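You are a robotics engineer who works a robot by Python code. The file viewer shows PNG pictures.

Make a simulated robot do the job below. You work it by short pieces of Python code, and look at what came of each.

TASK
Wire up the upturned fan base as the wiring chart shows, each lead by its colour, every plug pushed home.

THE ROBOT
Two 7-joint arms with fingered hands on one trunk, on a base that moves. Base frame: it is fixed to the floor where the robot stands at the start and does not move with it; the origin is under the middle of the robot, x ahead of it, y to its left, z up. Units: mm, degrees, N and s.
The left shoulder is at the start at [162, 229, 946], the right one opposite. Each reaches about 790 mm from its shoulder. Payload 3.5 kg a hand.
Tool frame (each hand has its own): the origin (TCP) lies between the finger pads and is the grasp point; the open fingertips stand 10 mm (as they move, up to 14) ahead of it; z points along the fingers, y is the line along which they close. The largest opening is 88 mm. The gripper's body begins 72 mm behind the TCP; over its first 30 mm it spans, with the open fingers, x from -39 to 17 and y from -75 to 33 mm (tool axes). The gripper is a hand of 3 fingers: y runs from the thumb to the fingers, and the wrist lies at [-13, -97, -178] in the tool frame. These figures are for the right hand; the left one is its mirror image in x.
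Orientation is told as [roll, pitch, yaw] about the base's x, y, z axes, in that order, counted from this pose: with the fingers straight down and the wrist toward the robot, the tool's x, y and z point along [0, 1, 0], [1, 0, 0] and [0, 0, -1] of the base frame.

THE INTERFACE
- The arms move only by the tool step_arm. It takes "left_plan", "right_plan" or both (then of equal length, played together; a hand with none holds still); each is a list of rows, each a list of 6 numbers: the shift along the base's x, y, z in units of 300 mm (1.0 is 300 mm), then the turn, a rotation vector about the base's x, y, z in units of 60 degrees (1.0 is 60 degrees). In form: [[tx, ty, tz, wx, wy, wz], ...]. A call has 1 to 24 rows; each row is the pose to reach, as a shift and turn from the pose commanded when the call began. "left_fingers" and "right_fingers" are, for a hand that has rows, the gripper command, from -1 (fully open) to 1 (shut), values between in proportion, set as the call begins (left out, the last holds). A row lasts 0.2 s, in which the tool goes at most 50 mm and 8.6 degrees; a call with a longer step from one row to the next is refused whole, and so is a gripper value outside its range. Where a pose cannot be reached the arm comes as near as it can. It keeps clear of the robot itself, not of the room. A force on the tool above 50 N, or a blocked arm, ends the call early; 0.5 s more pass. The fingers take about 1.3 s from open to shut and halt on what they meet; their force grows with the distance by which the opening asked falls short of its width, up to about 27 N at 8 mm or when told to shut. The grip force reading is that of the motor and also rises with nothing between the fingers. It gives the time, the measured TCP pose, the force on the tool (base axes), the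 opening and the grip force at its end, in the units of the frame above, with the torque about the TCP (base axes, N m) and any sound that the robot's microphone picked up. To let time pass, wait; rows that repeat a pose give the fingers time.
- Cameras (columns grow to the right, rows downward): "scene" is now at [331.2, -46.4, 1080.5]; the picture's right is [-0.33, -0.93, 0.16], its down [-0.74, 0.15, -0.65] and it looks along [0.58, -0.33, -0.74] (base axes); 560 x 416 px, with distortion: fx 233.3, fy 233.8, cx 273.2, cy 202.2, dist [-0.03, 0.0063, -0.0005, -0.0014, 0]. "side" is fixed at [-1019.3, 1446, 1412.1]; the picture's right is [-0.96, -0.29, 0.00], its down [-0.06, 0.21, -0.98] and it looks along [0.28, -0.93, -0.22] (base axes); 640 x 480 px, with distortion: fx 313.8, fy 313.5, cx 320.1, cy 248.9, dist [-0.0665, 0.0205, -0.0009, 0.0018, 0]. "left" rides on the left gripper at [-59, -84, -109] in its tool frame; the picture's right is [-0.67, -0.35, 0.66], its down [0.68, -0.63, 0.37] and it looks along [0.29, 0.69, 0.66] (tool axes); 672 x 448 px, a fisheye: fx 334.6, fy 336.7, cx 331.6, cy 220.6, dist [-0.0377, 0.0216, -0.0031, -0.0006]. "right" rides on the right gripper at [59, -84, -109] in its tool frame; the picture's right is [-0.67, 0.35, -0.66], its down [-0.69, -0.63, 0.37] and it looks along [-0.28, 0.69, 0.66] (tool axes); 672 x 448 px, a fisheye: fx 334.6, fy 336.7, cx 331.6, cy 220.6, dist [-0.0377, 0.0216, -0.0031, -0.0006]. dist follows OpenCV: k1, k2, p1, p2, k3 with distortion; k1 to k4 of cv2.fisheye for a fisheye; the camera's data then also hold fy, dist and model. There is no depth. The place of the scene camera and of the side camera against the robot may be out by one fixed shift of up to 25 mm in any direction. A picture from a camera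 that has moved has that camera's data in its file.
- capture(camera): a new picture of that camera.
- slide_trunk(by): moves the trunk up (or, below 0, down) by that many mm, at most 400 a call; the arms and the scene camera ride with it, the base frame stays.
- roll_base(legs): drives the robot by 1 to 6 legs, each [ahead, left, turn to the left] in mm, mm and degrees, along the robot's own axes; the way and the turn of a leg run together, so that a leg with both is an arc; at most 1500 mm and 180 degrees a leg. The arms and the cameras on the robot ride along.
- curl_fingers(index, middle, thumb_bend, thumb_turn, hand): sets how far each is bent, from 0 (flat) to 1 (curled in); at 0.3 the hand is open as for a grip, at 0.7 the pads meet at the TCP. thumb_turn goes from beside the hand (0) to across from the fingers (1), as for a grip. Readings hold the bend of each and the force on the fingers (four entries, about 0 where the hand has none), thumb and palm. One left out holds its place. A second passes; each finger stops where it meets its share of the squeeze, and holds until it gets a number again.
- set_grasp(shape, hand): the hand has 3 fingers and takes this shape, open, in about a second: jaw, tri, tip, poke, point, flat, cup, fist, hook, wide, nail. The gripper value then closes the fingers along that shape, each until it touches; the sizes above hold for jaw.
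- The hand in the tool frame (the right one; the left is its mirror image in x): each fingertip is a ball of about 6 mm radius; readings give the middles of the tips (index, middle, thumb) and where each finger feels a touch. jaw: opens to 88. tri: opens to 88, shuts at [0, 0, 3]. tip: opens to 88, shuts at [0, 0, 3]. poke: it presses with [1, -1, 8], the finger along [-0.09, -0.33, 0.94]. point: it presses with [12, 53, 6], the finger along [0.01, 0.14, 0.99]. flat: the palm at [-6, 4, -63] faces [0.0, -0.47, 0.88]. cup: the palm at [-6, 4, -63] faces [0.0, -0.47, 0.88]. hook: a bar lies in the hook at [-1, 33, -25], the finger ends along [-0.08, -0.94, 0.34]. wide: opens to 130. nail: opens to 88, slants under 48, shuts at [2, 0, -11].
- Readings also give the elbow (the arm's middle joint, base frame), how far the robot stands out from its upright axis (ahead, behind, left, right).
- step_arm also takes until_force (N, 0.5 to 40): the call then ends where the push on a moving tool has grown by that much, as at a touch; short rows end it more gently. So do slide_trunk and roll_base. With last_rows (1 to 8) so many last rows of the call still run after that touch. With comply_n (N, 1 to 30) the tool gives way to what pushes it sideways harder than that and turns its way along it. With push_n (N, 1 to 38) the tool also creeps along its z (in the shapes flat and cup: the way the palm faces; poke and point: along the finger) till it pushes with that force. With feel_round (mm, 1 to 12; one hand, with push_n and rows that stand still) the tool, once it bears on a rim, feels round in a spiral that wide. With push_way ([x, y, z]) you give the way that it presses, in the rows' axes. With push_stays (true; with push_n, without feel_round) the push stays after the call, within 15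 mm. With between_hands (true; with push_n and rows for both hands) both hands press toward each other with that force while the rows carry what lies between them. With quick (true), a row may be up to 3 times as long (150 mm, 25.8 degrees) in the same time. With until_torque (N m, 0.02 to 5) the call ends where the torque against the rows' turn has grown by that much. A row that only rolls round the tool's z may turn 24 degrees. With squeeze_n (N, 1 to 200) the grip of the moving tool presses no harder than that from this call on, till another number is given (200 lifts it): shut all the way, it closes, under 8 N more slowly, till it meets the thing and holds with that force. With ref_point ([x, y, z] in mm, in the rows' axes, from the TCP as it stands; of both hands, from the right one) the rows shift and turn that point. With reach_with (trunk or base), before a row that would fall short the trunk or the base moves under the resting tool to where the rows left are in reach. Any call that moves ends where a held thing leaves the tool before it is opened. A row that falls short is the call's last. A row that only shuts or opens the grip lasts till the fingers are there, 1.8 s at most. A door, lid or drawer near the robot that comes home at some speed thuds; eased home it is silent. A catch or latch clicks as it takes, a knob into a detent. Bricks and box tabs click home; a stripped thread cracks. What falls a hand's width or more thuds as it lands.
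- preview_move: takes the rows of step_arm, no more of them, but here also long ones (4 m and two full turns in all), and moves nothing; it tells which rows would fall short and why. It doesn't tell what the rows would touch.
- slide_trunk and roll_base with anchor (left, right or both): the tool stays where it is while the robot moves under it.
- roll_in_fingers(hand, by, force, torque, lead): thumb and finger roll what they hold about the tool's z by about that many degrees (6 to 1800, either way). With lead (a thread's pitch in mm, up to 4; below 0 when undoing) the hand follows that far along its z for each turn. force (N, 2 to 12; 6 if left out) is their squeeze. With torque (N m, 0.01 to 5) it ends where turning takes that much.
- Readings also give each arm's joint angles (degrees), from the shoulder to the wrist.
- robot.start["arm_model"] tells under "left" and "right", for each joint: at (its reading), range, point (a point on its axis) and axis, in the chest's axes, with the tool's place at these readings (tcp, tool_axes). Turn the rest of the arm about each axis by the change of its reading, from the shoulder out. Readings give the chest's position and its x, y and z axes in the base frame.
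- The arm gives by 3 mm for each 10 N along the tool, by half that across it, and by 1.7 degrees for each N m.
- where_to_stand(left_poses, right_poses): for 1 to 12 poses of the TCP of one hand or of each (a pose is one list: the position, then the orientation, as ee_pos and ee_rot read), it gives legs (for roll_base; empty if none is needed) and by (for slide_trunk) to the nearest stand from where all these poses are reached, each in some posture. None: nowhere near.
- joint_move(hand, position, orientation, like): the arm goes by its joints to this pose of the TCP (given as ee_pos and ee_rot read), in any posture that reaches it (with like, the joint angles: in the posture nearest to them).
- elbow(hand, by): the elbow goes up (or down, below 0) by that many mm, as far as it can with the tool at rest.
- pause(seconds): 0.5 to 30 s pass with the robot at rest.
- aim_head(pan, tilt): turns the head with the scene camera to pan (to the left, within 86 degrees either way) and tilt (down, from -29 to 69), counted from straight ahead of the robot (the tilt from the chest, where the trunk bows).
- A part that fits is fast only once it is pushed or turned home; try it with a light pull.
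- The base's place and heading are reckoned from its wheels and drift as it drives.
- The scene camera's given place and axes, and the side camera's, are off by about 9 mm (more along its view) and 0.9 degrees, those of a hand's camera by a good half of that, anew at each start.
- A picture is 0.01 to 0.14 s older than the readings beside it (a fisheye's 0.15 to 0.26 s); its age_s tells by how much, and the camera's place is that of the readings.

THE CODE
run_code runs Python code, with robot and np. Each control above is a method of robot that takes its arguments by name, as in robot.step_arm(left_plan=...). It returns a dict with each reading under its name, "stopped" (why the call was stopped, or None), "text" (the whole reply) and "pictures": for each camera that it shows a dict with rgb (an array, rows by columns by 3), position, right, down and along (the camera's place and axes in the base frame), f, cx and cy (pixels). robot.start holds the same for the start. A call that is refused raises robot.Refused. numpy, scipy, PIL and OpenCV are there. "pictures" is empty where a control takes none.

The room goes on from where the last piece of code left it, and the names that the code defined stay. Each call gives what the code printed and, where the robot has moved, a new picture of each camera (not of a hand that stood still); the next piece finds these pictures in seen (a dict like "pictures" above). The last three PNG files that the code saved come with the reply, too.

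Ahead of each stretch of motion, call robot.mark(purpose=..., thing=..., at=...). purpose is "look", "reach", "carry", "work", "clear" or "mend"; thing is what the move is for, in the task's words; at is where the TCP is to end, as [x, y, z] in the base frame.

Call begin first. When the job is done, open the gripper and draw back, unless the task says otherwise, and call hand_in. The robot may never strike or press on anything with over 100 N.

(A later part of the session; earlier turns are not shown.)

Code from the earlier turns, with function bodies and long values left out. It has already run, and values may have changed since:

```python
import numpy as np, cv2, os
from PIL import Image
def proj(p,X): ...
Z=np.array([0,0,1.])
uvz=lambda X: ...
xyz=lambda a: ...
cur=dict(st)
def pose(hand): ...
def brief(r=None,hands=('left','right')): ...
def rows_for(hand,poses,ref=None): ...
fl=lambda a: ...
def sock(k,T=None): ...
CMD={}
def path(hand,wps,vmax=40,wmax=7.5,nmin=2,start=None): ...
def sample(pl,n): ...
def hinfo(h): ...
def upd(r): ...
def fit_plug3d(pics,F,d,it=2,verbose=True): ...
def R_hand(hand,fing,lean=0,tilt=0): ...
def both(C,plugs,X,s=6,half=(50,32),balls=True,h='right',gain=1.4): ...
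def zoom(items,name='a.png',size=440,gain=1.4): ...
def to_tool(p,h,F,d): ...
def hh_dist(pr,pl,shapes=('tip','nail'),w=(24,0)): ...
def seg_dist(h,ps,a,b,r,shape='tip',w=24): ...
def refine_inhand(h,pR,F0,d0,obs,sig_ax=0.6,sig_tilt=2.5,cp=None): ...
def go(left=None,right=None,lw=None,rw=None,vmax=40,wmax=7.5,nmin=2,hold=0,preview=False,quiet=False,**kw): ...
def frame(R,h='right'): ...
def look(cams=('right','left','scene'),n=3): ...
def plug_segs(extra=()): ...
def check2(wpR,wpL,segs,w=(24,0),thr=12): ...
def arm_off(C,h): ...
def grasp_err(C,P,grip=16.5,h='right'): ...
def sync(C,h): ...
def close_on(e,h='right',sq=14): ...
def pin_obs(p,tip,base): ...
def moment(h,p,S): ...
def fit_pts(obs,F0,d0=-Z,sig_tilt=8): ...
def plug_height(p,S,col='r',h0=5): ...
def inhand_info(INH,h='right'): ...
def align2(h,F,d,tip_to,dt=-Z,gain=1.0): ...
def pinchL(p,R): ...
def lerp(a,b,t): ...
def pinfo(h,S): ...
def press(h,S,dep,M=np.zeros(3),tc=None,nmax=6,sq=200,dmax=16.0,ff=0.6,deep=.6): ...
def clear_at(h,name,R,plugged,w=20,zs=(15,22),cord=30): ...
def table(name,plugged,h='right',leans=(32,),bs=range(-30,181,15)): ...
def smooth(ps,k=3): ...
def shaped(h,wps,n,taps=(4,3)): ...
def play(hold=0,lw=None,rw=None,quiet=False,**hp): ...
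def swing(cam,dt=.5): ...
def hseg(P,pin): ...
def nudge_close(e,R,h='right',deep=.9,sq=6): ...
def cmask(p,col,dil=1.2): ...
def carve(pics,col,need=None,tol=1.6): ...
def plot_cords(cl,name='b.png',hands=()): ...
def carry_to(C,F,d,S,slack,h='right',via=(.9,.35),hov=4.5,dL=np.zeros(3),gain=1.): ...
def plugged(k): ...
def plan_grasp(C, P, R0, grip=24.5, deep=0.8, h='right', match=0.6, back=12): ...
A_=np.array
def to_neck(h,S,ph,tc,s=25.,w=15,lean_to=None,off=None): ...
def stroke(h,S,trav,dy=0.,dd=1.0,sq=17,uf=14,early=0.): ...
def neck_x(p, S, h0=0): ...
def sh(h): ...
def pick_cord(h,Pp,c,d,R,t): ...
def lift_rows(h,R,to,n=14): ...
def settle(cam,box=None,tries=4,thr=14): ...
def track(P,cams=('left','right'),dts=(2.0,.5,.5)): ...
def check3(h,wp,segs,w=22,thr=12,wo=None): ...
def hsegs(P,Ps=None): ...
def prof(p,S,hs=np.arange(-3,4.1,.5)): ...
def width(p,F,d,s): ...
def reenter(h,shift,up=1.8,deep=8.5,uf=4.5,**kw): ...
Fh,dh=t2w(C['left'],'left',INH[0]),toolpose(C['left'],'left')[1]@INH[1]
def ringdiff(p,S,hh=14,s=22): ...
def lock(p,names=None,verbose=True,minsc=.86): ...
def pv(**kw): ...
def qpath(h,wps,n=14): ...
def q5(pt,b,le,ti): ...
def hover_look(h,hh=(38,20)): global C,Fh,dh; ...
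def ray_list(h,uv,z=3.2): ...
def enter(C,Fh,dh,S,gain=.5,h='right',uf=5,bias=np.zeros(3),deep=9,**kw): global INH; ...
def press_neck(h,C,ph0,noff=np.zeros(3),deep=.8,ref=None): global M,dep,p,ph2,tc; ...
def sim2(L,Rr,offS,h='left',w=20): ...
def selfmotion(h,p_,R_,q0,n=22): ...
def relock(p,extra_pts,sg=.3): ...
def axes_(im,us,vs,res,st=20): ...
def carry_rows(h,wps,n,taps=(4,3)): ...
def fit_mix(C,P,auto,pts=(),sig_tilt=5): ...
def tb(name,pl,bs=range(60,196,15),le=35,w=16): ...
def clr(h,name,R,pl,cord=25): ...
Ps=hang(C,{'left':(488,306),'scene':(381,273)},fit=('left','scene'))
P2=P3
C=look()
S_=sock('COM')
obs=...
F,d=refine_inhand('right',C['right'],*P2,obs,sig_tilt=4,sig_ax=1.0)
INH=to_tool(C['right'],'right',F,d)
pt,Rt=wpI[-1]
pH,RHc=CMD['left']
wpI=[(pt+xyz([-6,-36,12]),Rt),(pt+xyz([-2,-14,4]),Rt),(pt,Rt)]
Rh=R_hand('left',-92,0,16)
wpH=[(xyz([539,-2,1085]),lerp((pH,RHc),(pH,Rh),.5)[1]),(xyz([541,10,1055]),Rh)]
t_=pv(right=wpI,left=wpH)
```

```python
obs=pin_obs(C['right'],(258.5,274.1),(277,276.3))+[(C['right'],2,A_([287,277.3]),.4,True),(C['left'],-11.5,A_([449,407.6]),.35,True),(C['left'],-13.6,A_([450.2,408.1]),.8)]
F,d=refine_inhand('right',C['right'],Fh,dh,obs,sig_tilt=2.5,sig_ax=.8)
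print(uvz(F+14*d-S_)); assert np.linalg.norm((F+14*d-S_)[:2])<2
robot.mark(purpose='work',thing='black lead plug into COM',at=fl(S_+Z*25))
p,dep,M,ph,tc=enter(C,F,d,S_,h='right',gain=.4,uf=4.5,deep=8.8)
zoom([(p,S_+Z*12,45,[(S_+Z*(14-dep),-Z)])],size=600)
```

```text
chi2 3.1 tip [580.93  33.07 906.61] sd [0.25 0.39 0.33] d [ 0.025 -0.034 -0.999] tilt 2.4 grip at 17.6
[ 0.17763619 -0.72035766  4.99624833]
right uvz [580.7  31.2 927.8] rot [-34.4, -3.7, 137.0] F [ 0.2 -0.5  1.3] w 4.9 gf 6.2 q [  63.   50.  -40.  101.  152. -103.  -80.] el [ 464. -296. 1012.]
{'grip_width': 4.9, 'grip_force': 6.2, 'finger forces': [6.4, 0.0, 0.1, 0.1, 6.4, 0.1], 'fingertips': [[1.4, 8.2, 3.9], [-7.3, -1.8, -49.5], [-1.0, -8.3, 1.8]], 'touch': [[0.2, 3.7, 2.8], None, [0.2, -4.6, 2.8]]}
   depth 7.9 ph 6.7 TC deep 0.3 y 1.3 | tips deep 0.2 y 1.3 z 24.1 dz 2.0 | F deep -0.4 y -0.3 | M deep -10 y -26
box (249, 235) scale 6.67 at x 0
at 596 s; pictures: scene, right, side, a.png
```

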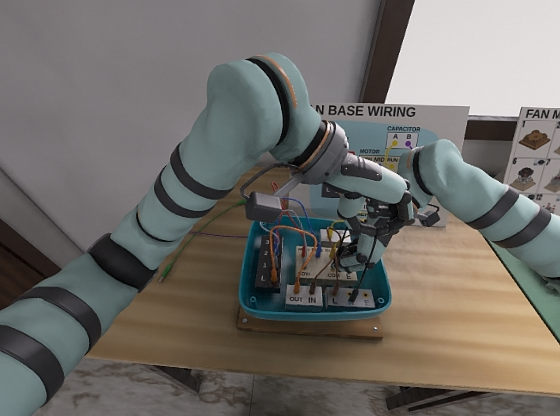

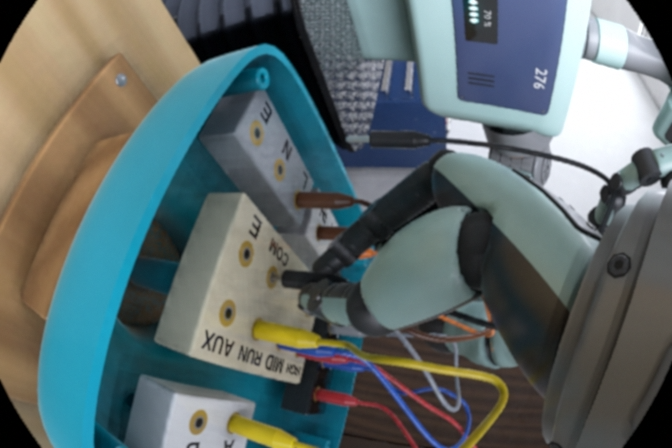

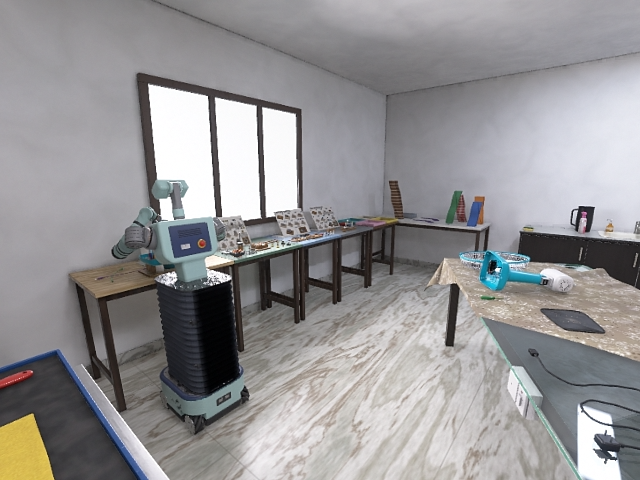

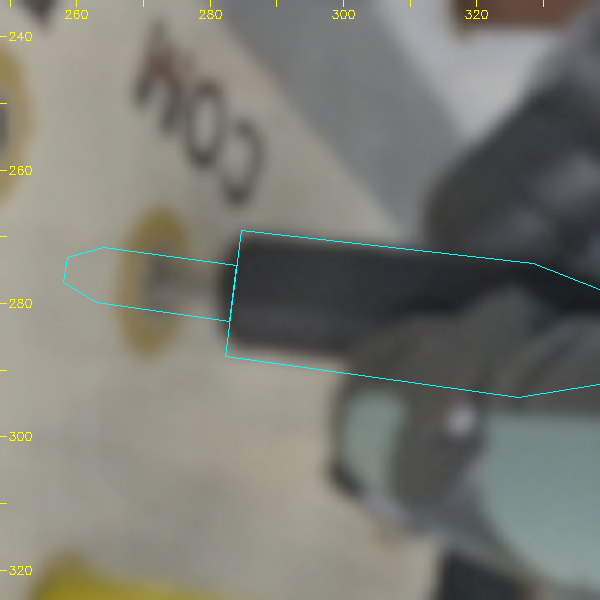

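```python
C=to_neck('right',S_,6.7,tc,w=14)
both(C,[(S_+Z*6.7,-Z)],S_+Z*24,h='right',half=(55,32),gain=1.8)
```

```text
right uvz [582.9  32.2 934.3] rot [-34.4, -3.6, 137.0] F [0.4 0.3 0.6] w 12.3 gf 0.0 q [  64.   50.  -40.  100.  153. -103.  -80.] el [ 464. -296. 1018.]
lock right 5 rms 0.12 [ 1.19 -0.72  1.64  0.19  0.01  0.  ]
lock left 2 rms 0.05 [ 1.54 -0.07 -0.4  -0.05  0.07 -0.02]
err lean 1.4 fingers -0.2 up 0.3 tips [ 0.5 -0.6  3.4]
at 598 s; pictures: scene, right, side, a.png
```

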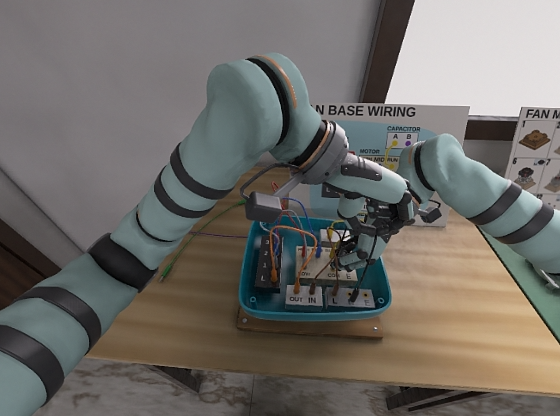

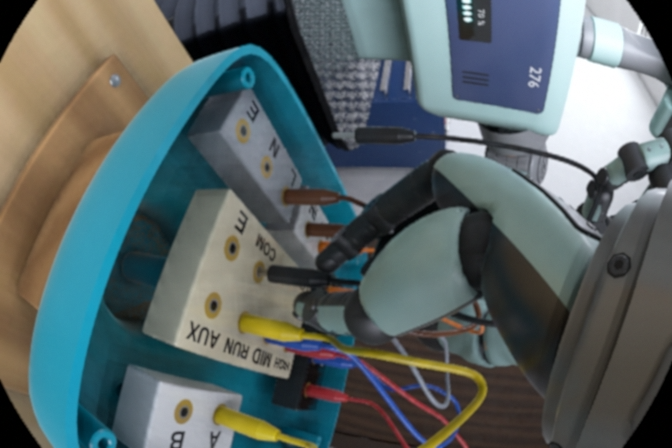

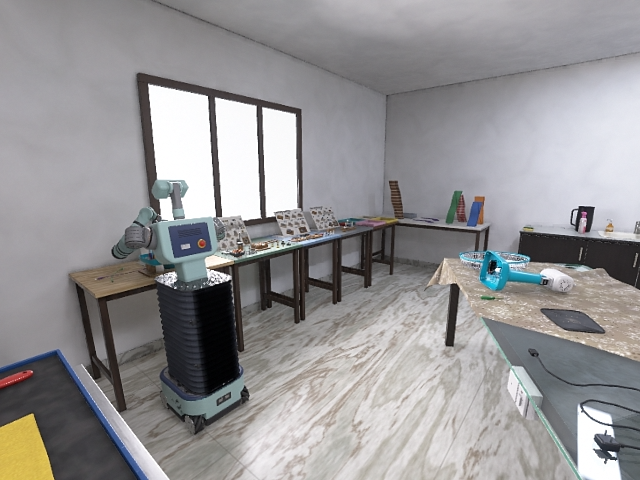

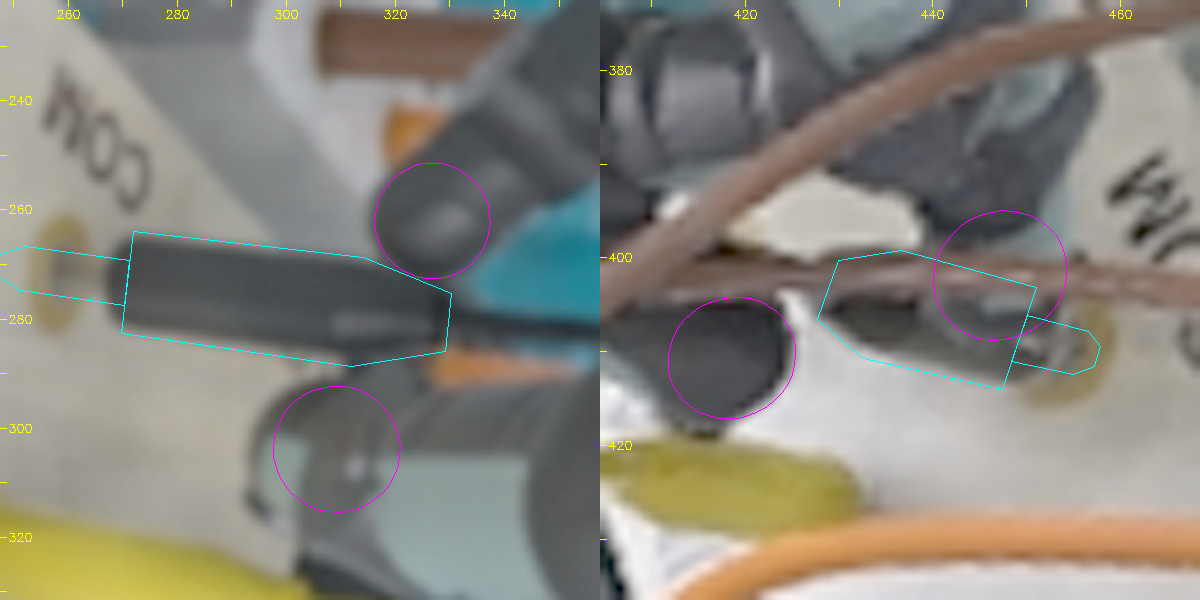

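```python
press_neck('right',C,6.7,deep=1.1,ref='RUN')
```

```text
err lean 1.4 fingers -0.2 up 0.3 tips [ 0.5 -0.6  3.4]
{'grip_width': 0.0, 'grip_force': 4.8, 'finger forces': [6.2, 0.0, 0.0, 0.0, 5.3, 0.0], 'fingertips': [[2.2, 5.8, 4.5], [-6.3, -3.1, -45.8], [-0.7, -10.4, 2.9]], 'touch': [[3.4, 3.5, 4.8], None, [0.3, -5.0, 4.3]]}
   depth -0.3 ph 6.3 TC deep 1.4 y 0.4 | tips deep 1.4 y -1.8 z 31.2 dz 1.9 | F deep -0.1 y -0.0 | M deep -32 y -15
 [581.8  36.1 923.1] F [-0.   8.6  6.6] [15.6, 0.1, 0.0, 0.0, 0.0, 0.0] [[1.7, 1.8, -0.9], None, None] 601.0
   depth 12.5 ph 0.7 TC deep 5.4 y 2.4 | tips deep 5.7 y 3.0 z 21.6 dz 4.9 | F deep 8.0 y 2.9 | M deep 210 y 5
[(-1.5, (93, 90, 79)), (-1.0, (81, 78, 67)), (-0.5, (59, 56, 47)), (0.0, (37, 34, 28)), (0.5, (24, 22, 19)), (1.0, (22, 21, 19)), (1.5, (22, 22, 22)), (2.0, (23, 23, 24)), (2.5, (24, 24, 25))]
[(-1.5, (126, 120, 99)), (-1.0, (116, 108, 81)), (-0.5, (104, 94, 54)), (0.0, (98, 86, 31)), (0.5, (104, 92, 19)), (1.0, (114, 101, 15)), (1.5, (121, 107, 13)), (2.0, (124, 110, 13)), (2.5, (128, 114, 14))]
box (256, 226) scale 6.0 at x 0
box (260, 251) scale 13.64 at x 600
at 601 s; pictures: scene, right, side, a.png
```

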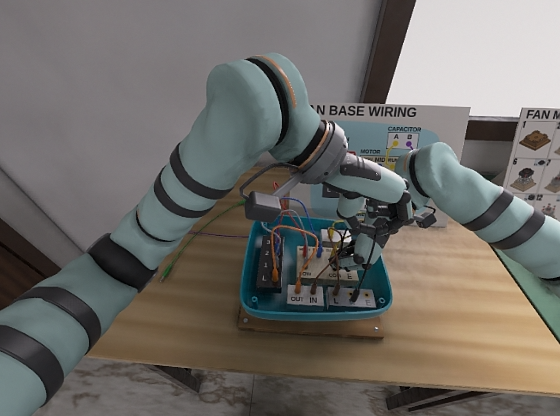

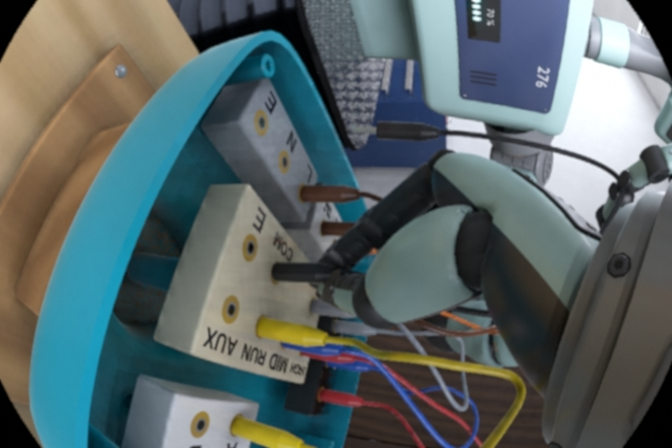

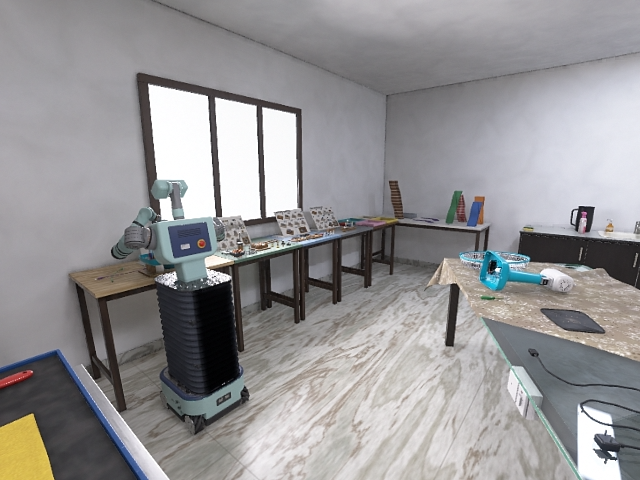

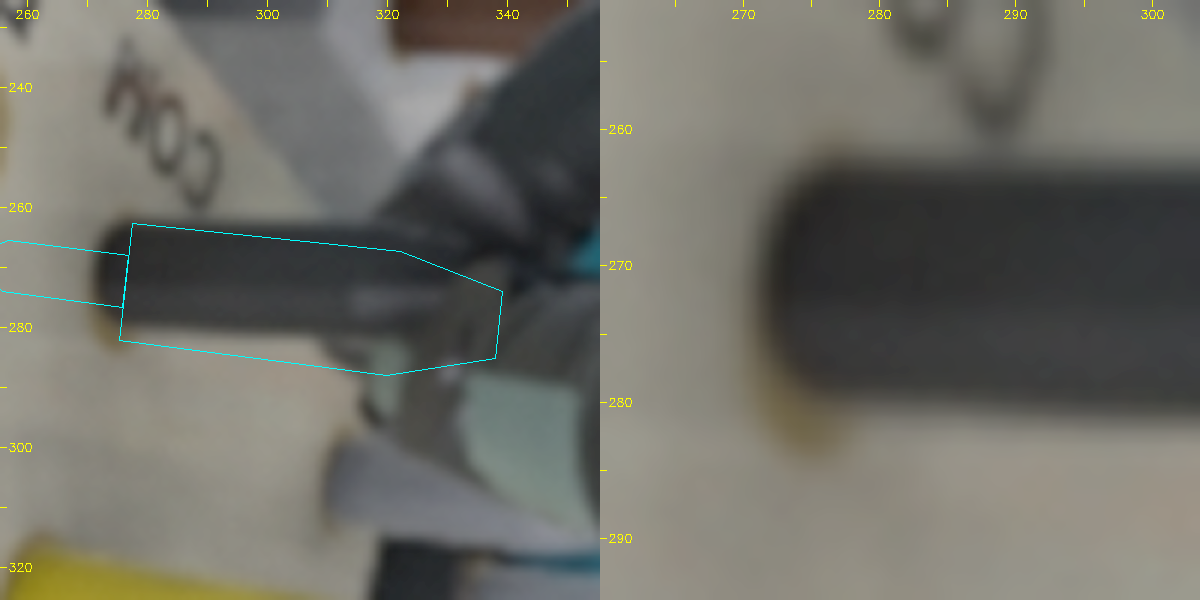

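```python
robot.mark(purpose='mend',thing='black lead plug into COM',at=fl(S_+Z*26))
hl,y=frame(pose('right')[1],'right')
C=to_neck('right',S_,0.3,tc,w=14,off=hl*.4); hinfo('right')
upd(robot.pause(seconds=.5)); C=look(); e=grasp_err(C,(S_,-Z),25,'right')
prof(C['right'],S_,np.arange(-1.5,2.6,.5))
both(C,[(S_,-Z)],S_+Z*16,h='right',half=(55,32),gain=1.8)
```

```text
right uvz [582.6  30.2 928.2] rot [-34.4, -3.7, 137.3] F [-0.4 -0.5 -0.2] w 15.1 gf 0.0 q [  63.   51.  -40.  101.  153. -103.  -80.] el [ 459. -298. 1016.]
lock right 5 rms 0.05 [ 0.85  0.14  0.29  0.06  0.03 -0.01]
lock left 2 rms 0.01 [ 1.07 -0.29 -0.48 -0.03  0.05 -0.01]
err lean -1.5 fingers 0.0 up -0.7 tips [ 0.1 -0.2  3. ]
{'grip_width': 15.1, 'grip_force': 0.0, 'finger forces': [0.1, 0.1, 0.0, 0.1, 0.0, 0.0], 'fingertips': [[0.4, 13.5, 3.1], [-6.9, -2.1, -39.3], [-0.2, -13.9, 3.0]], 'touch': None}
lock right 5 rms 0.07 [ 0.82  0.16  0.21  0.05  0.03 -0.  ]
lock left 2 rms 0.01 [ 1.03 -0.27 -0.41 -0.03  0.05 -0.01]
lock scene 1 rms 0.01 [ 1.09  0.94  0.76 -0.04  0.06  0.03]
err lean -1.6 fingers 0.1 up -0.9 tips [ 0.1 -0.2  3. ]
[(-1.5, (108, 102, 86)), (-1.0, (102, 93, 73)), (-0.5, (91, 81, 58)), (0.0, (75, 65, 42)), (0.5, (54, 45, 26)), (1.0, (33, 27, 14)), (1.5, (22, 20, 14)), (2.0, (21, 20, 17)), (2.5, (21, 20, 20))]
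at 605 s; pictures: scene, right, side, a.png
```

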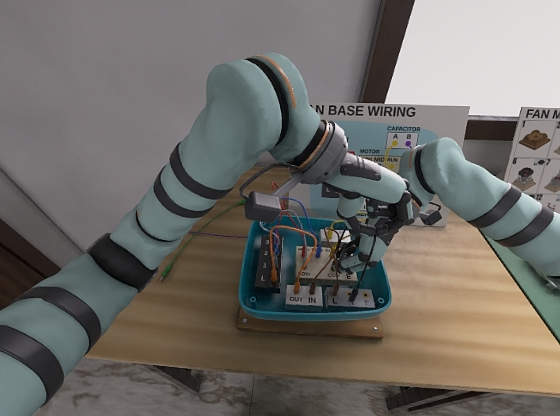

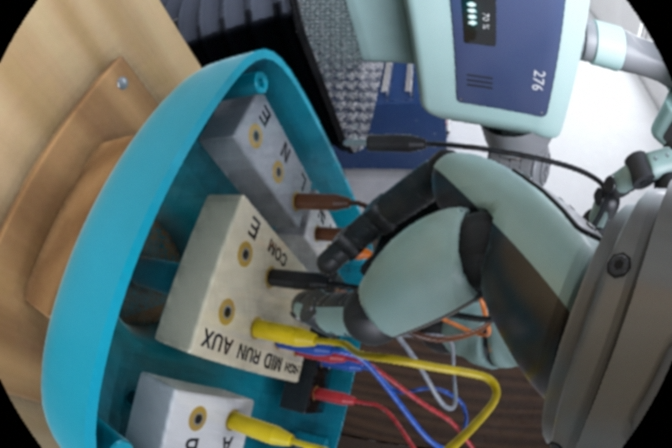

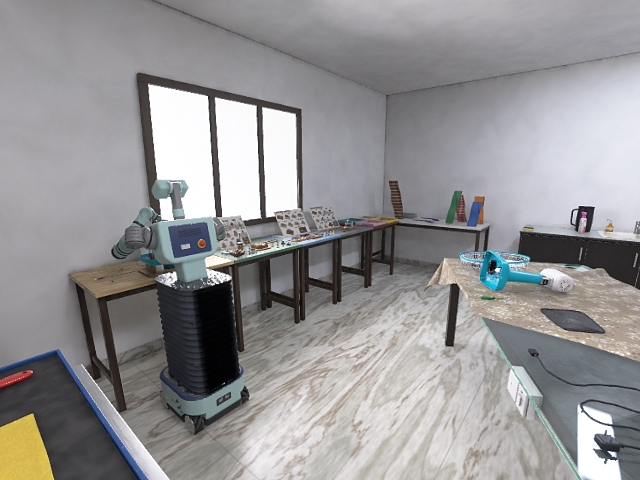

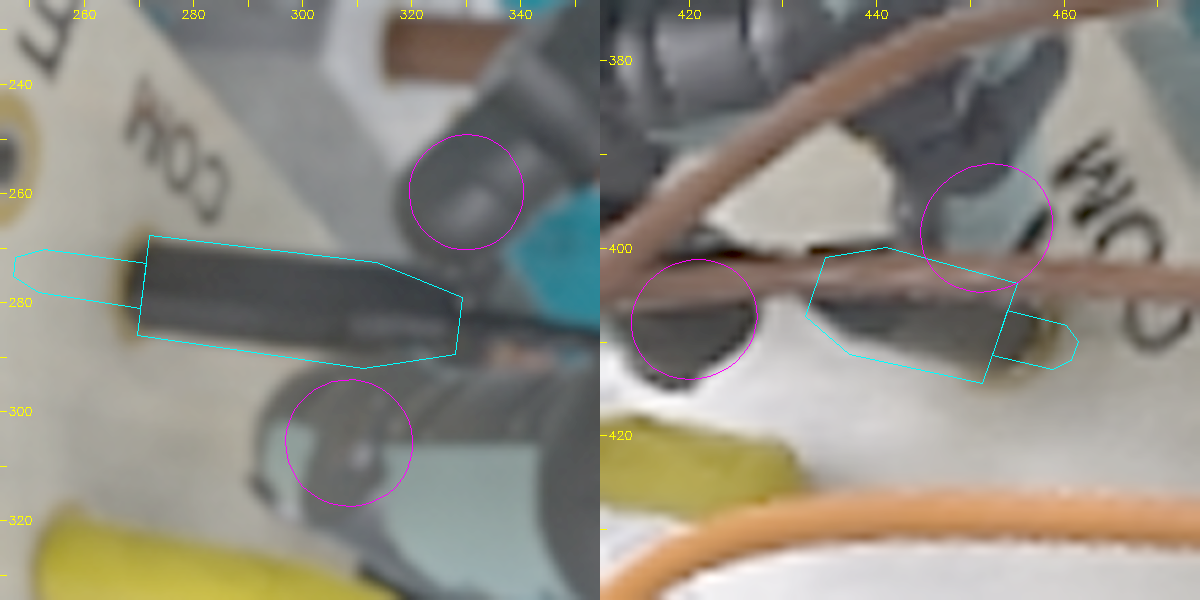

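```python
robot.mark(purpose='work',thing='black lead plug into COM',at=fl(S_+Z*24))
e=grasp_err(C,(S_+hl*.4,-Z),25.5,'right'); Rn=pose('right')[1]
nudge_close(e,Rn,'right',deep=.4)
p,dep,M,ph2,tc=pinfo('right',S_)
t=A_(cur['right_fingertips']); ff=cur['right_finger forces']; assert ff[0]>3 and t[0,1]-t[2,1]>13.8 and abs(-tc@hl-.4)<1.2
p,dep,M,ph2,tc=stroke('right',S_,6.5,dy=0,dd=.2,early=0,sq=16,uf=11)
prof(p,S_,np.arange(-1.5,2.6,.5))
zoom([(p,S_+Z*15,50,[(S_,-Z)]),(p,S_+Z*3,22,[])],size=600,gain=1.7)
```

```text
err lean -1.2 fingers 0.1 up -0.4 tips [ 0.1 -0.2  3. ]
{'grip_width': 5.1, 'grip_force': 6.2, 'finger forces': [5.4, 0.0, 0.0, 0.0, 4.5, 0.0], 'fingertips': [[1.4, 7.6, 2.7], [-7.0, -3.2, -45.1], [0.5, -7.9, 2.2]], 'touch': [[0.8, 4.3, 4.5], None, [0.7, -3.4, 3.3]]}
   depth 6.1 ph 1.8 TC deep 0.9 y 0.0 | tips deep -0.0 y -0.2 z 25.9 dz -0.1 | F deep 0.3 y 0.3 | M deep 23 y -18
stopped in row 4 (right hand): the force [582.   31.4 926.1] F [1.2 0.4 4.4] [14.6, 0.0, 0.1, 0.1, 15.0, 0.1] [[0.9, 3.5, 2.3], None, [-0.2, -2.8, 3.2]] 608.5
   depth 7.6 ph 1.2 TC deep 0.5 y 0.8 | tips deep -0.1 y 0.6 z 24.4 dz 0.7 | F deep 0.8 y -1.0 | M deep 37 y -42
[(-1.5, (111, 105, 90)), (-1.0, (100, 93, 76)), (-0.5, (81, 74, 56)), (0.0, (56, 50, 35)), (0.5, (36, 30, 20)), (1.0, (24, 20, 16)), (1.5, (22, 20, 19)), (2.0, (22, 21, 20)), (2.5, (23, 22, 21))]
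box (250, 229) scale 6.0 at x 0
box (255, 254) scale 13.64 at x 600
at 608 s; pictures: scene, right, side, a.png
```

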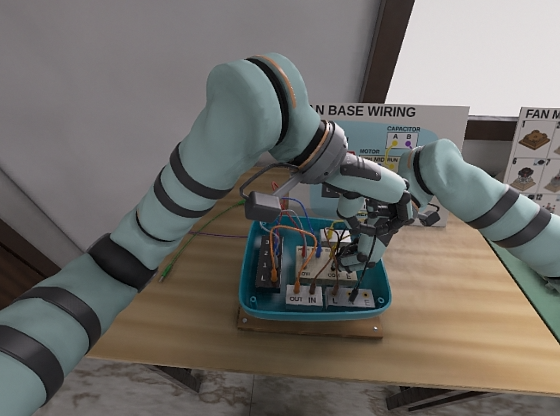

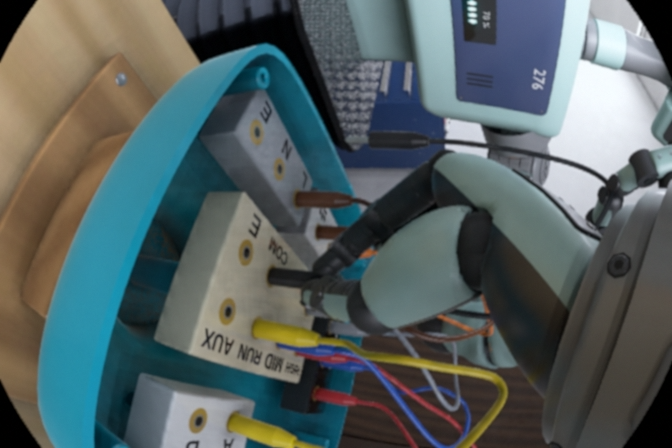

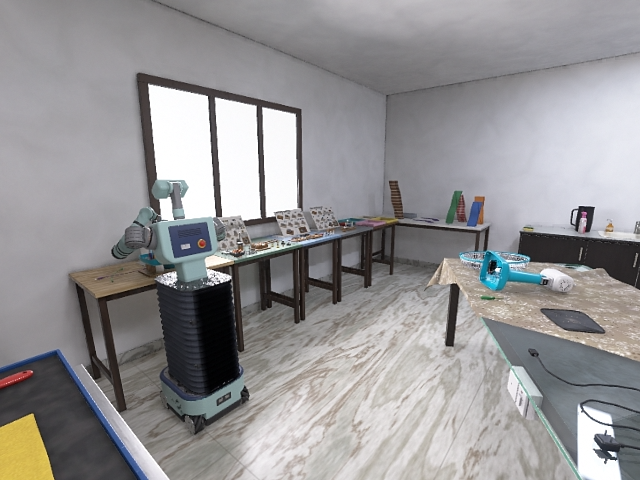

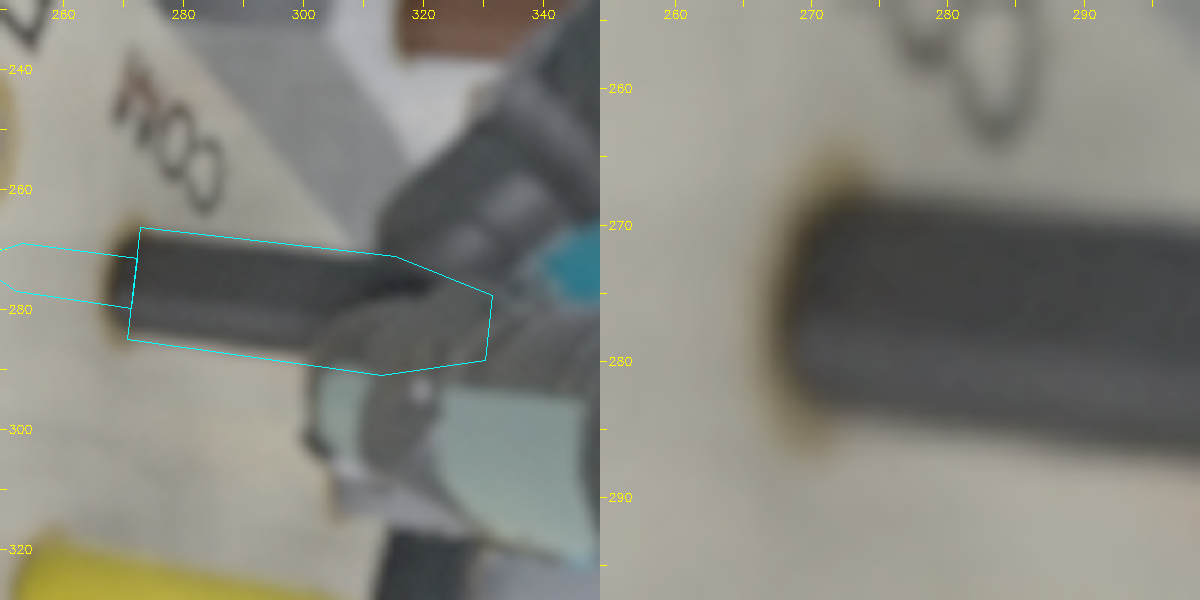

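```python
plugged('COM'); pH,RHc=CMD['left']; offS=R_hand('left',-100,0,14).T@xyz([504.5-537.6,1.3+6.1,1010-1121.7])
S_=sock('N'); RI=R_hand('right',128,34); RH=R_hand('left',-80,0,16)
Fw=xyz([531,6,945]); pHw=Fw-RH@offS; print('holder',uvz(pHw))
Gw=Fw+Z*17; wait=Gw-RI[:,2]*62-RI[:,1]*18; print('wait',uvz(wait))
p0,R0=pose('right'); CMD['right']=(p0,R0); hl,y=frame(R0,'right')
wr=[(p0+Z*8+hl*9,R0),(p0+Z*26+hl*38-y*2,R_hand('right',156,35)),(xyz([552,-38,985]),R_hand('right',142,35)),(wait,RI)]
Rr=[(p0,R0)]*2+sample(path('right',wr),12)
L=[CMD['left']]*7+shaped('left',[(pHw,RH)],5)
Rr+=[Rr[-1]]*(len(L)-len(Rr))
sim2(L,Rr,offS,'right',w=16)
print('strand',np.linalg.norm(pHw+Z*11-sock('COM')-Z*30),np.linalg.norm(pH+Z*11-sock('COM')-Z*30))
print('grasp hh',hh_dist((Gw,RI),(pHw,RH),('tip','nail'),(20,0)))
print(robot.preview_move(left_plan=rows_for('left',L,CMD['left']),right_plan=rows_for('right',Rr,CMD['right']))['text'][:150])
for o in qpath('right',wr,4): print(o)
```

```text
holder [ 563.95768379   14.20711536 1056.68569441]
wait [ 514.76160524  -29.5291523  1013.4003295 ]
[582.  31. 926.] [507.   9. 943.] hh 38.9 short (np.float64(24.9), 'palm') [('RUN', 3.4, 'th2'), ('COM', -0.3, 'ix2')]
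[582.  31. 926.] [507.   9. 943.] hh 38.9 short (np.float64(24.9), 'palm') [('RUN', 3.4, 'th2'), ('COM', -0.3, 'ix2')]
[580.  27. 930.] [507.   9. 943.] hh 37.2 short (np.float64(23.9), 'palm') [('COM', 0.7, 'ix2')]
[576.  13. 940.] [507.   9. 943.] hh 32.5 short (np.float64(21.6), 'ix0') []
[572.  -0. 950.] [507.   9. 943.] hh 29.9 short (np.float64(17.2), 'ix0') []
[567. -11. 959.] [507.   9. 943.] hh 32.6 short (np.float64(16.1), 'ix0') []
[563. -20. 967.] [507.   9. 943.] hh 30.1 short (np.float64(16.6), 'ix0') []
[558. -28. 975.] [507.   9. 943.] hh 28.9 short (np.float64(18.6), 'ix0') []
[552. -33. 983.] [508.   9. 943.] hh 28.5 short (np.float64(17.9), 'md0') []
[545. -35. 990.] [510.   8. 944.] hh 29.4 short (np.float64(14.7), 'md0') []
[536. -34. 997.] [514.   8. 944.] hh 32.5 short (np.float64(10.8), 'md0') []
[ 527.  -32. 1004.] [519.   7. 944.] hh 39.0 short (np.float64(12.4), 'md0') []
[ 518.  -30. 1011.] [524.   7. 945.] hh 49.0 short (np.float64(18.4), 'ix1') []
[ 515.  -30. 1013.] [528.   6. 945.] hh 55.1 short (np.float64(21.2), 'ix2') []
[ 515.  -30. 1013.] [530.   6. 945.] hh 56.9 short (np.float64(22.4), 'ix2') []
[ 515.  -30. 1013.] [531.   6. 945.] hh 57.7 short (np.float64(22.9), 'ix2') []
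[ 515.  -30. 1013.] [531.   6. 945.] hh 57.8 short (np.float64(23.0), 'ix2') []
strand 138.4952330932471 142.1464214305852
grasp hh (np.float64(24.4), 'wrist', 'ix0')
every row is in reach
left fingertips at the last pose, as now bent (base frame): [[522.0, -208.0, 1064.0], [535.0, -194.0, 1099.0], [525.0, -198.0, 1
(array([576.,  13., 940.]), array([  62.,   54.,  -38.,  103.,  154., -103.,  -80.]), np.float64(0.0))
(array([558., -28., 975.]), array([ 55.,  67., -30., 116., 150., -92., -74.]), np.float64(0.3))
(array([ 527.,  -32., 1004.]), array([ 52.,  76., -23., 129., 143., -78., -62.]), np.float64(0.3))
(array([ 515.,  -30., 1013.]), array([ 52.,  79., -21., 133., 140., -73., -57.]), np.float64(0.0))
at 608 s; pictures: scene, side
```

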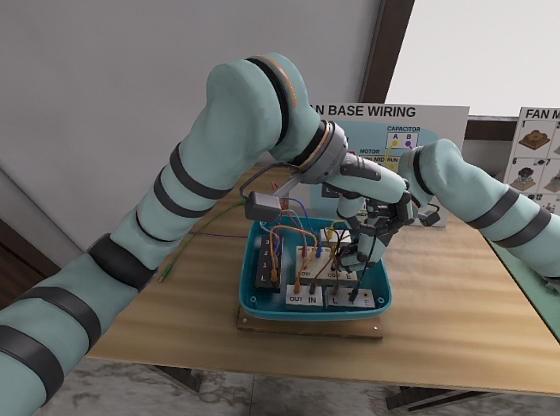

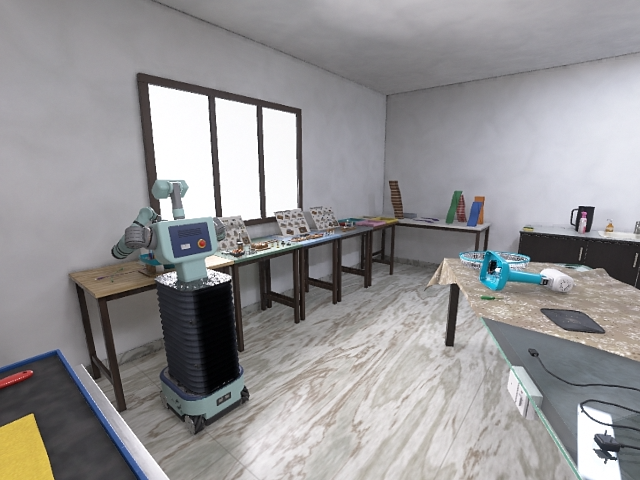

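```python
L=[CMD['left']]+L; Rr=Rr+[Rr[-1]]
robot.mark(purpose='reach',thing='second plug of the black lead',at=fl(wait))
r=play(left=L,right=Rr,rw=16,squeeze_n=6)
upd(robot.pause(seconds=2.5))
C=look()
zoom([(C['right'],Fw+Z*15,60,[(Fw,-Z)]),(C['left'],Fw+Z*15,40,[(Fw,-Z)]),(C['scene'],Fw+Z*15,30,[(Fw,-Z)])],gain=1.7)
```

```text
left 18 max step 5 mm 2.5 deg
right 18 max step 18 mm 3.4 deg
left uvz [ 566.    13.6 1054.4] rot [0.2, -15.6, -103.4] F [0.  0.  0.3] w 0.0 gf 6.2 q [  74.   18.  -28.  110.  100. -101.   36.] el [ 510.  359. 1003.]
right uvz [ 515.4  -29.9 1013.4] rot [-34.0, -0.2, 104.9] F [ 0.9  0.4 -0.3] w 16.8 gf 0.0 q [ 51.  79. -20. 134. 140. -74. -56.] el [ 362. -396. 1081.]
lock right 5 rms 0.04 [ 0.33 -0.25 -0.2   0.04  0.02 -0.1 ]
lock left 1 rms 0.02 [-0.66  0.31  0.25 -0.04 -0.01  0.02]
lock scene 4 rms 0.12 [ 0.96  0.74  0.49 -0.04  0.1   0.04]
box (204, 222) scale 3.67 at x 0
box (444, 260) scale 5.5 at x 440
box (331, 248) scale 7.33 at x 880
at 616 s; pictures: scene, right, left, side, a.png
```

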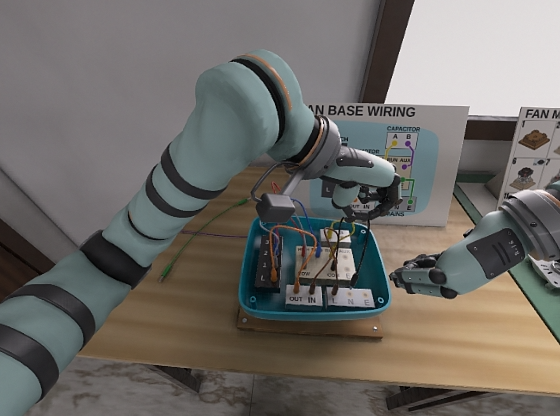

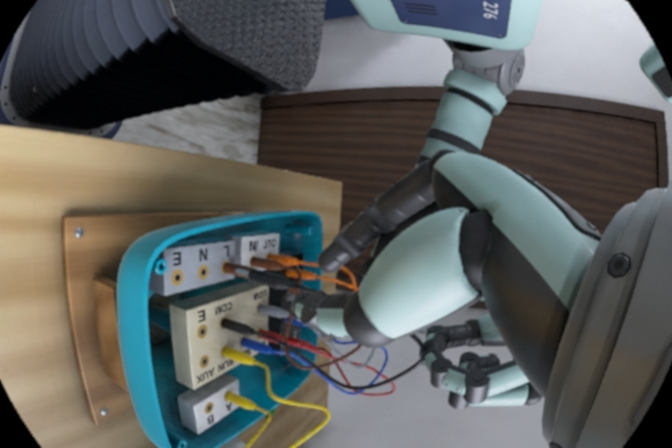

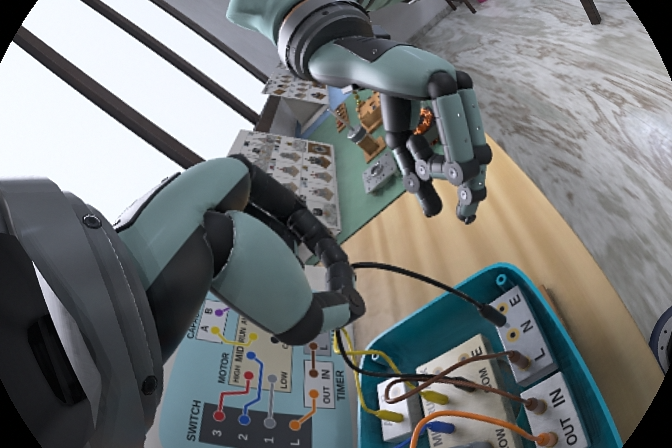

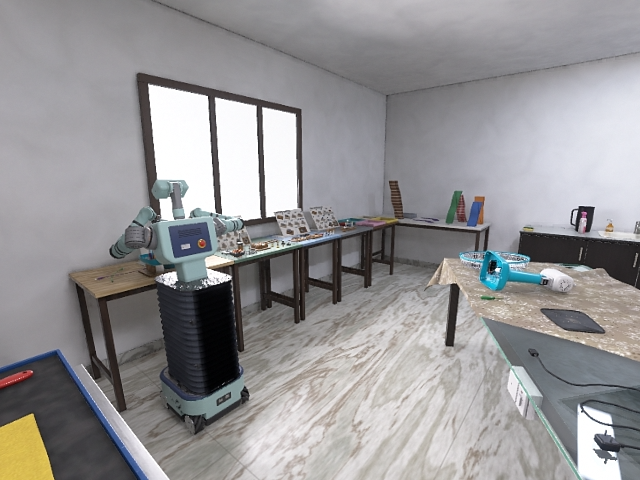

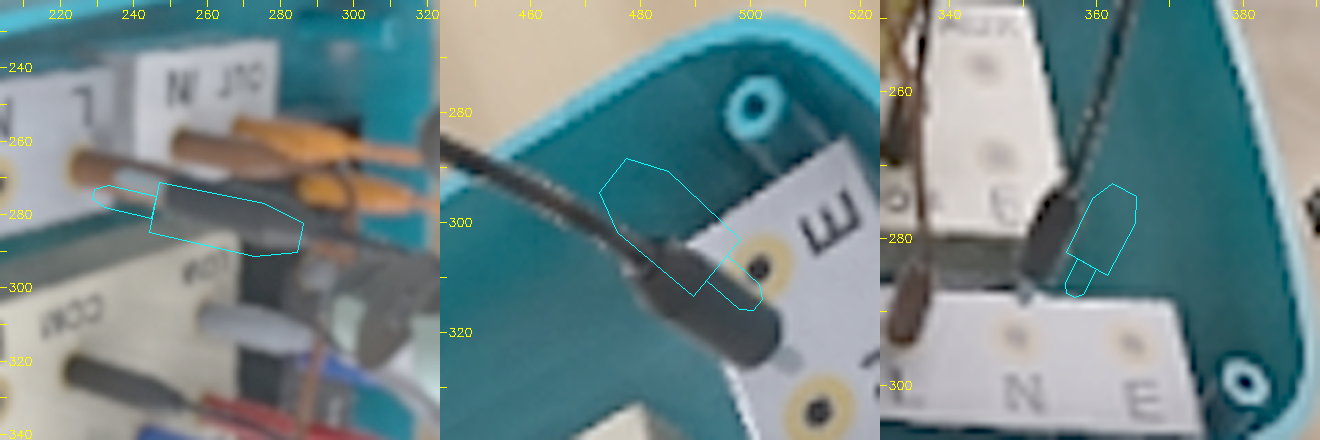

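```python
C=look(n=4)
Image.fromarray(np.hstack([cv2.resize(C['scene']['rgb'],(603,448)),C['left']['rgb'],C['right']['rgb']])).save('b.png')
X=xyz([531,15,955])
zoom([(C['right'],X,60,[]),(C['left'],X,50,[]),(C['scene'],X,25,[])],size=560,gain=1.5)
brief()
```

```text
lock right 5 rms 0.04 [ 0.33 -0.23 -0.18  0.04  0.02 -0.09]
lock left 1 rms 0.02 [-0.65  0.31  0.25 -0.04 -0.01  0.02]
lock scene 4 rms 0.12 [ 0.94  0.74  0.45 -0.03  0.1   0.04]
box (206, 218) scale 4.67 at x 0
box (442, 263) scale 5.6 at x 560
box (329, 254) scale 11.2 at x 1120
left uvz [ 566.1   13.7 1054.4] rot [0.2, -15.6, -103.4] F [-0.2 -0.2  0.5] w 0.0 gf 6.4 q [  74.   18.  -28.  111.  100. -101.   36.] el [ 510.  359. 1003.]
right uvz [ 515.5  -29.8 1013.4] rot [-34.0, -0.2, 104.9] F [ 0.3 -0.2  0.3] w 16.8 gf 0.1 q [ 51.  79. -20. 134. 140. -74. -56.] el [ 362. -396. 1081.]
at 616 s; pictures: b.png, a.png
```

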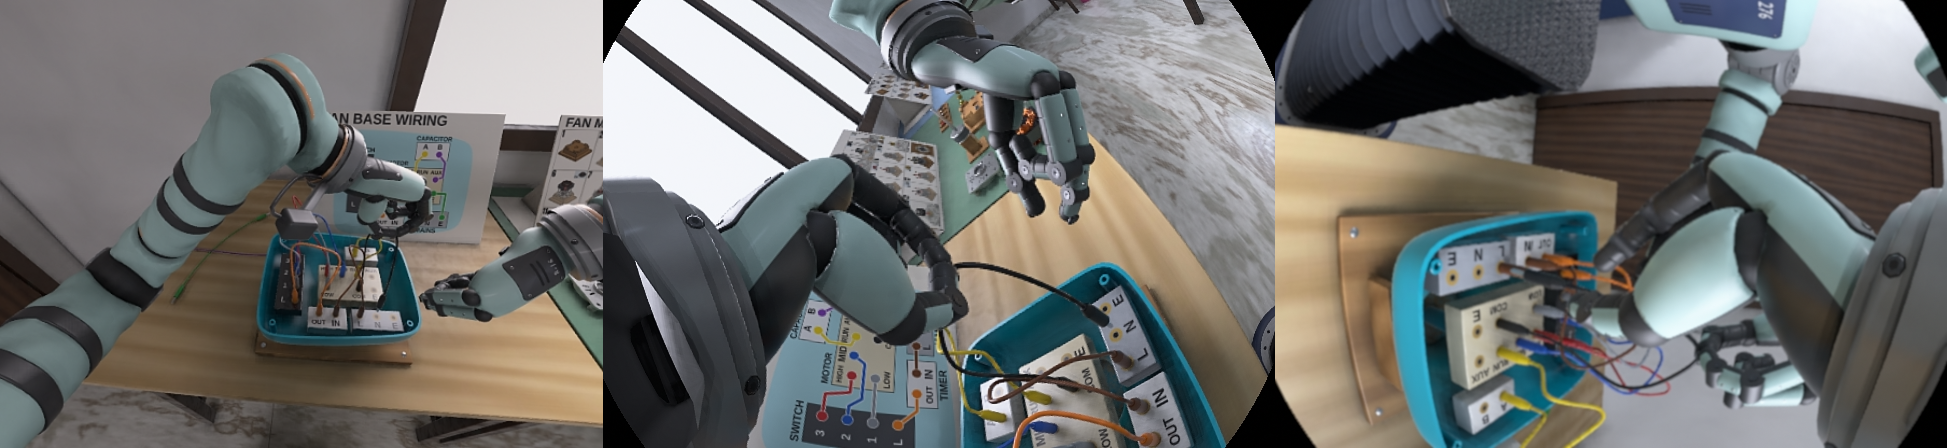

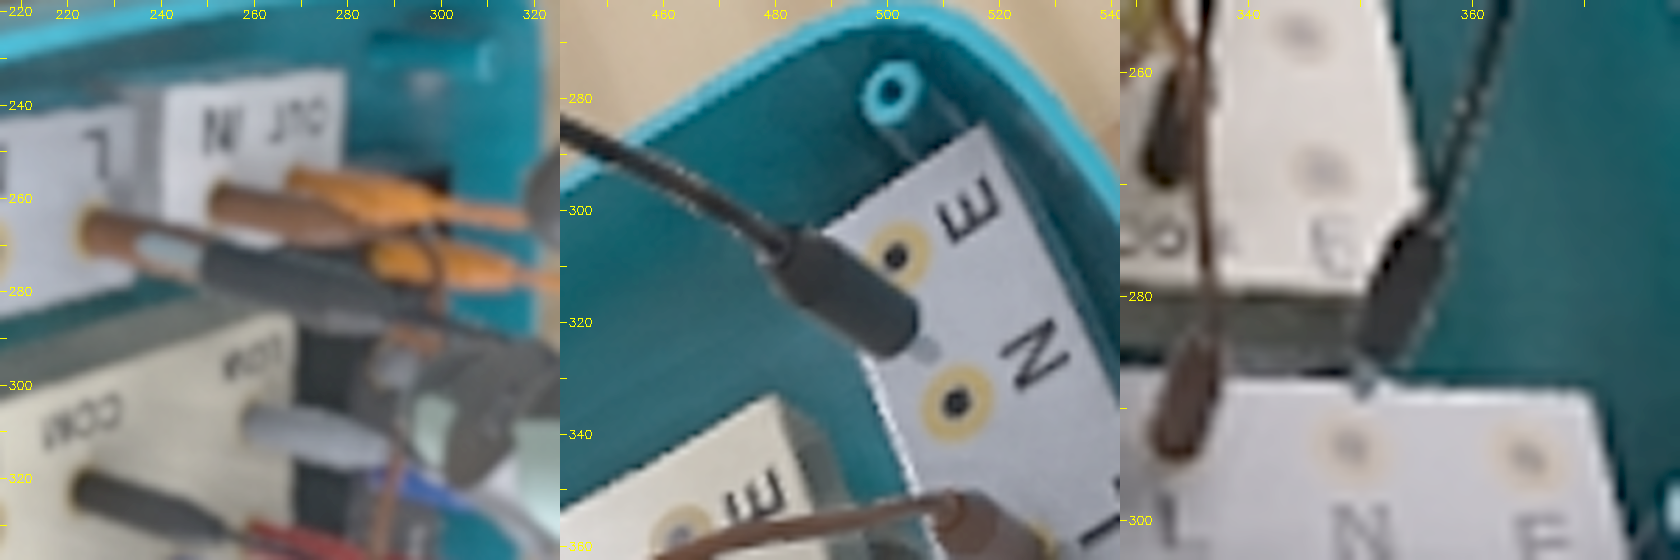

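```python
print(C['left']['det'], proj(C['left'],sock('N')), proj(C['left'],sock('E')))
ex=[(sock(k),np.array(uv)) for k,uv in (('N',(512.4,334.3)),('E',(501.6,308.2))) if k not in C['left']['det']]
C['left']=relock(C['left'],ex)
obs=[(C['right'],-13.6,(234.3,271),1.),(C['left'],-13.6,(508,326),.8),(C['scene'],-13.6,(350.2,288.3),.7),
     (C['right'],2,(251.5,275.3),.7),(C['right'],24,(284,283),1.,True),(C['left'],30,(481.5,306),1.),(C['scene'],30,(356,274.3),.8)]
P=fit_pts(obs,xyz([531,15,947]),sig_tilt=10)
P2=fit_plug3d([C['left'],C['scene']],*P)
print(uvz(P2[0]).round(1),uvz(P2[1]).round(3))
X=P[0]-P[1]*12
zoom([(C['right'],X,45,[P,P2]),(C['left'],X,30,[P,P2]),(C['scene'],X,16,[P,P2])],size=560,gain=1.5)
```

```text
{'N': array([512.33716278, 334.55888751])} [512.30926073 334.56317238] [501.49245875 308.58715052]
relock [-0.43  0.62  0.49 -0.03 -0.03  0.01] {'N': [0.0, -0.2], 'x': [-0.1, 0.2]}
chi2 1.5 F [530.9  15.2 941.2] d [-0.026 -0.009 -1.   ]
F [531.8  14.1 940.8] d [ 0.003 -0.091 -0.996] tilt 5.2
[531.8  14.1 940.8] [ 0.003 -0.091 -0.996]
box (219, 233) scale 6.22 at x 0
box (463, 285) scale 9.33 at x 560
box (337, 264) scale 17.5 at x 1120
at 616 s; pictures: a.png
```

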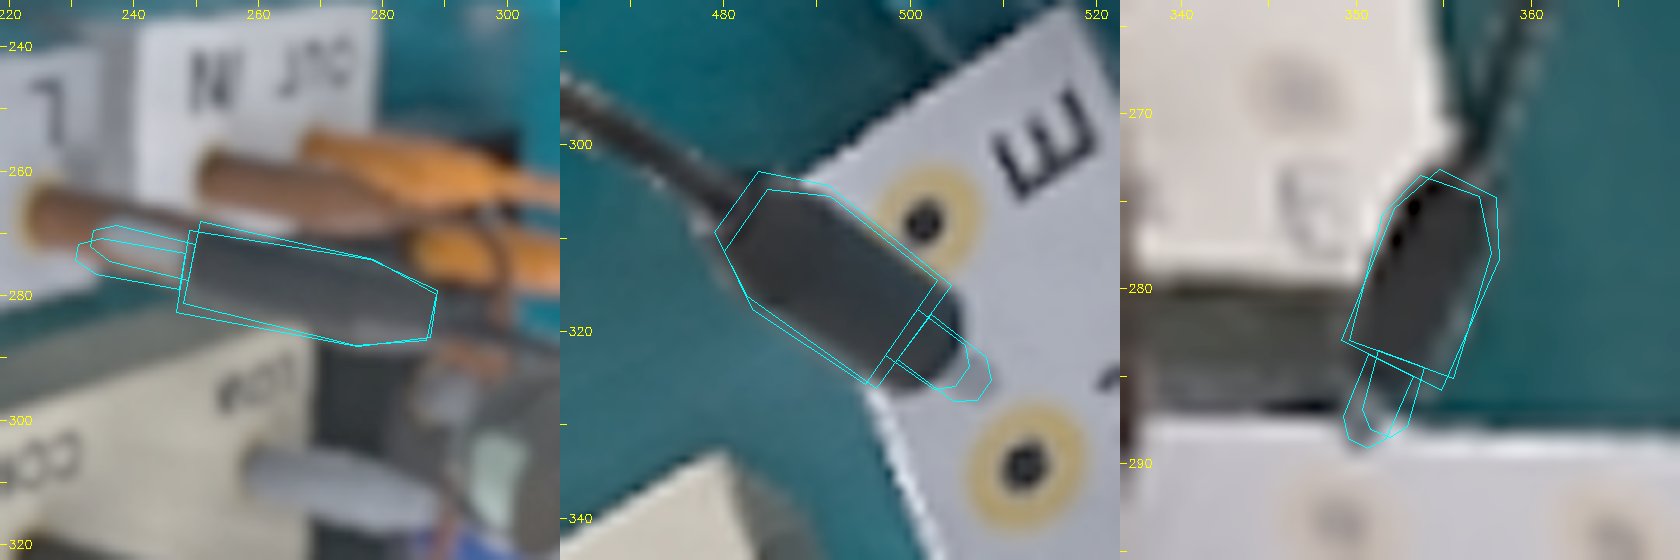

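```python
G,RG,wp=plan_grasp(C,P,R_hand('right',128,34),grip=17,deep=.5,h='right')
segs=plug_segs()+[('brown',xyz([534,37,932]),xyz([570,35,955]),2),('brown2',xyz([570,35,955]),xyz([590,18,965]),2)]
check3('right',wp,segs,w=21)
print([uvz(w[0]).round(1) for w in wp]); print(pv(right=wp))
```

```text
in-hand lean 35.5 ytilt 0.2
hands 18.3 ('wrist', 'ix0')
[array([521.1,   7.4, 962.5]), array([530.6,  14.7, 961. ])]
every row is in reach
at 616 s; pictures: scene, side
```

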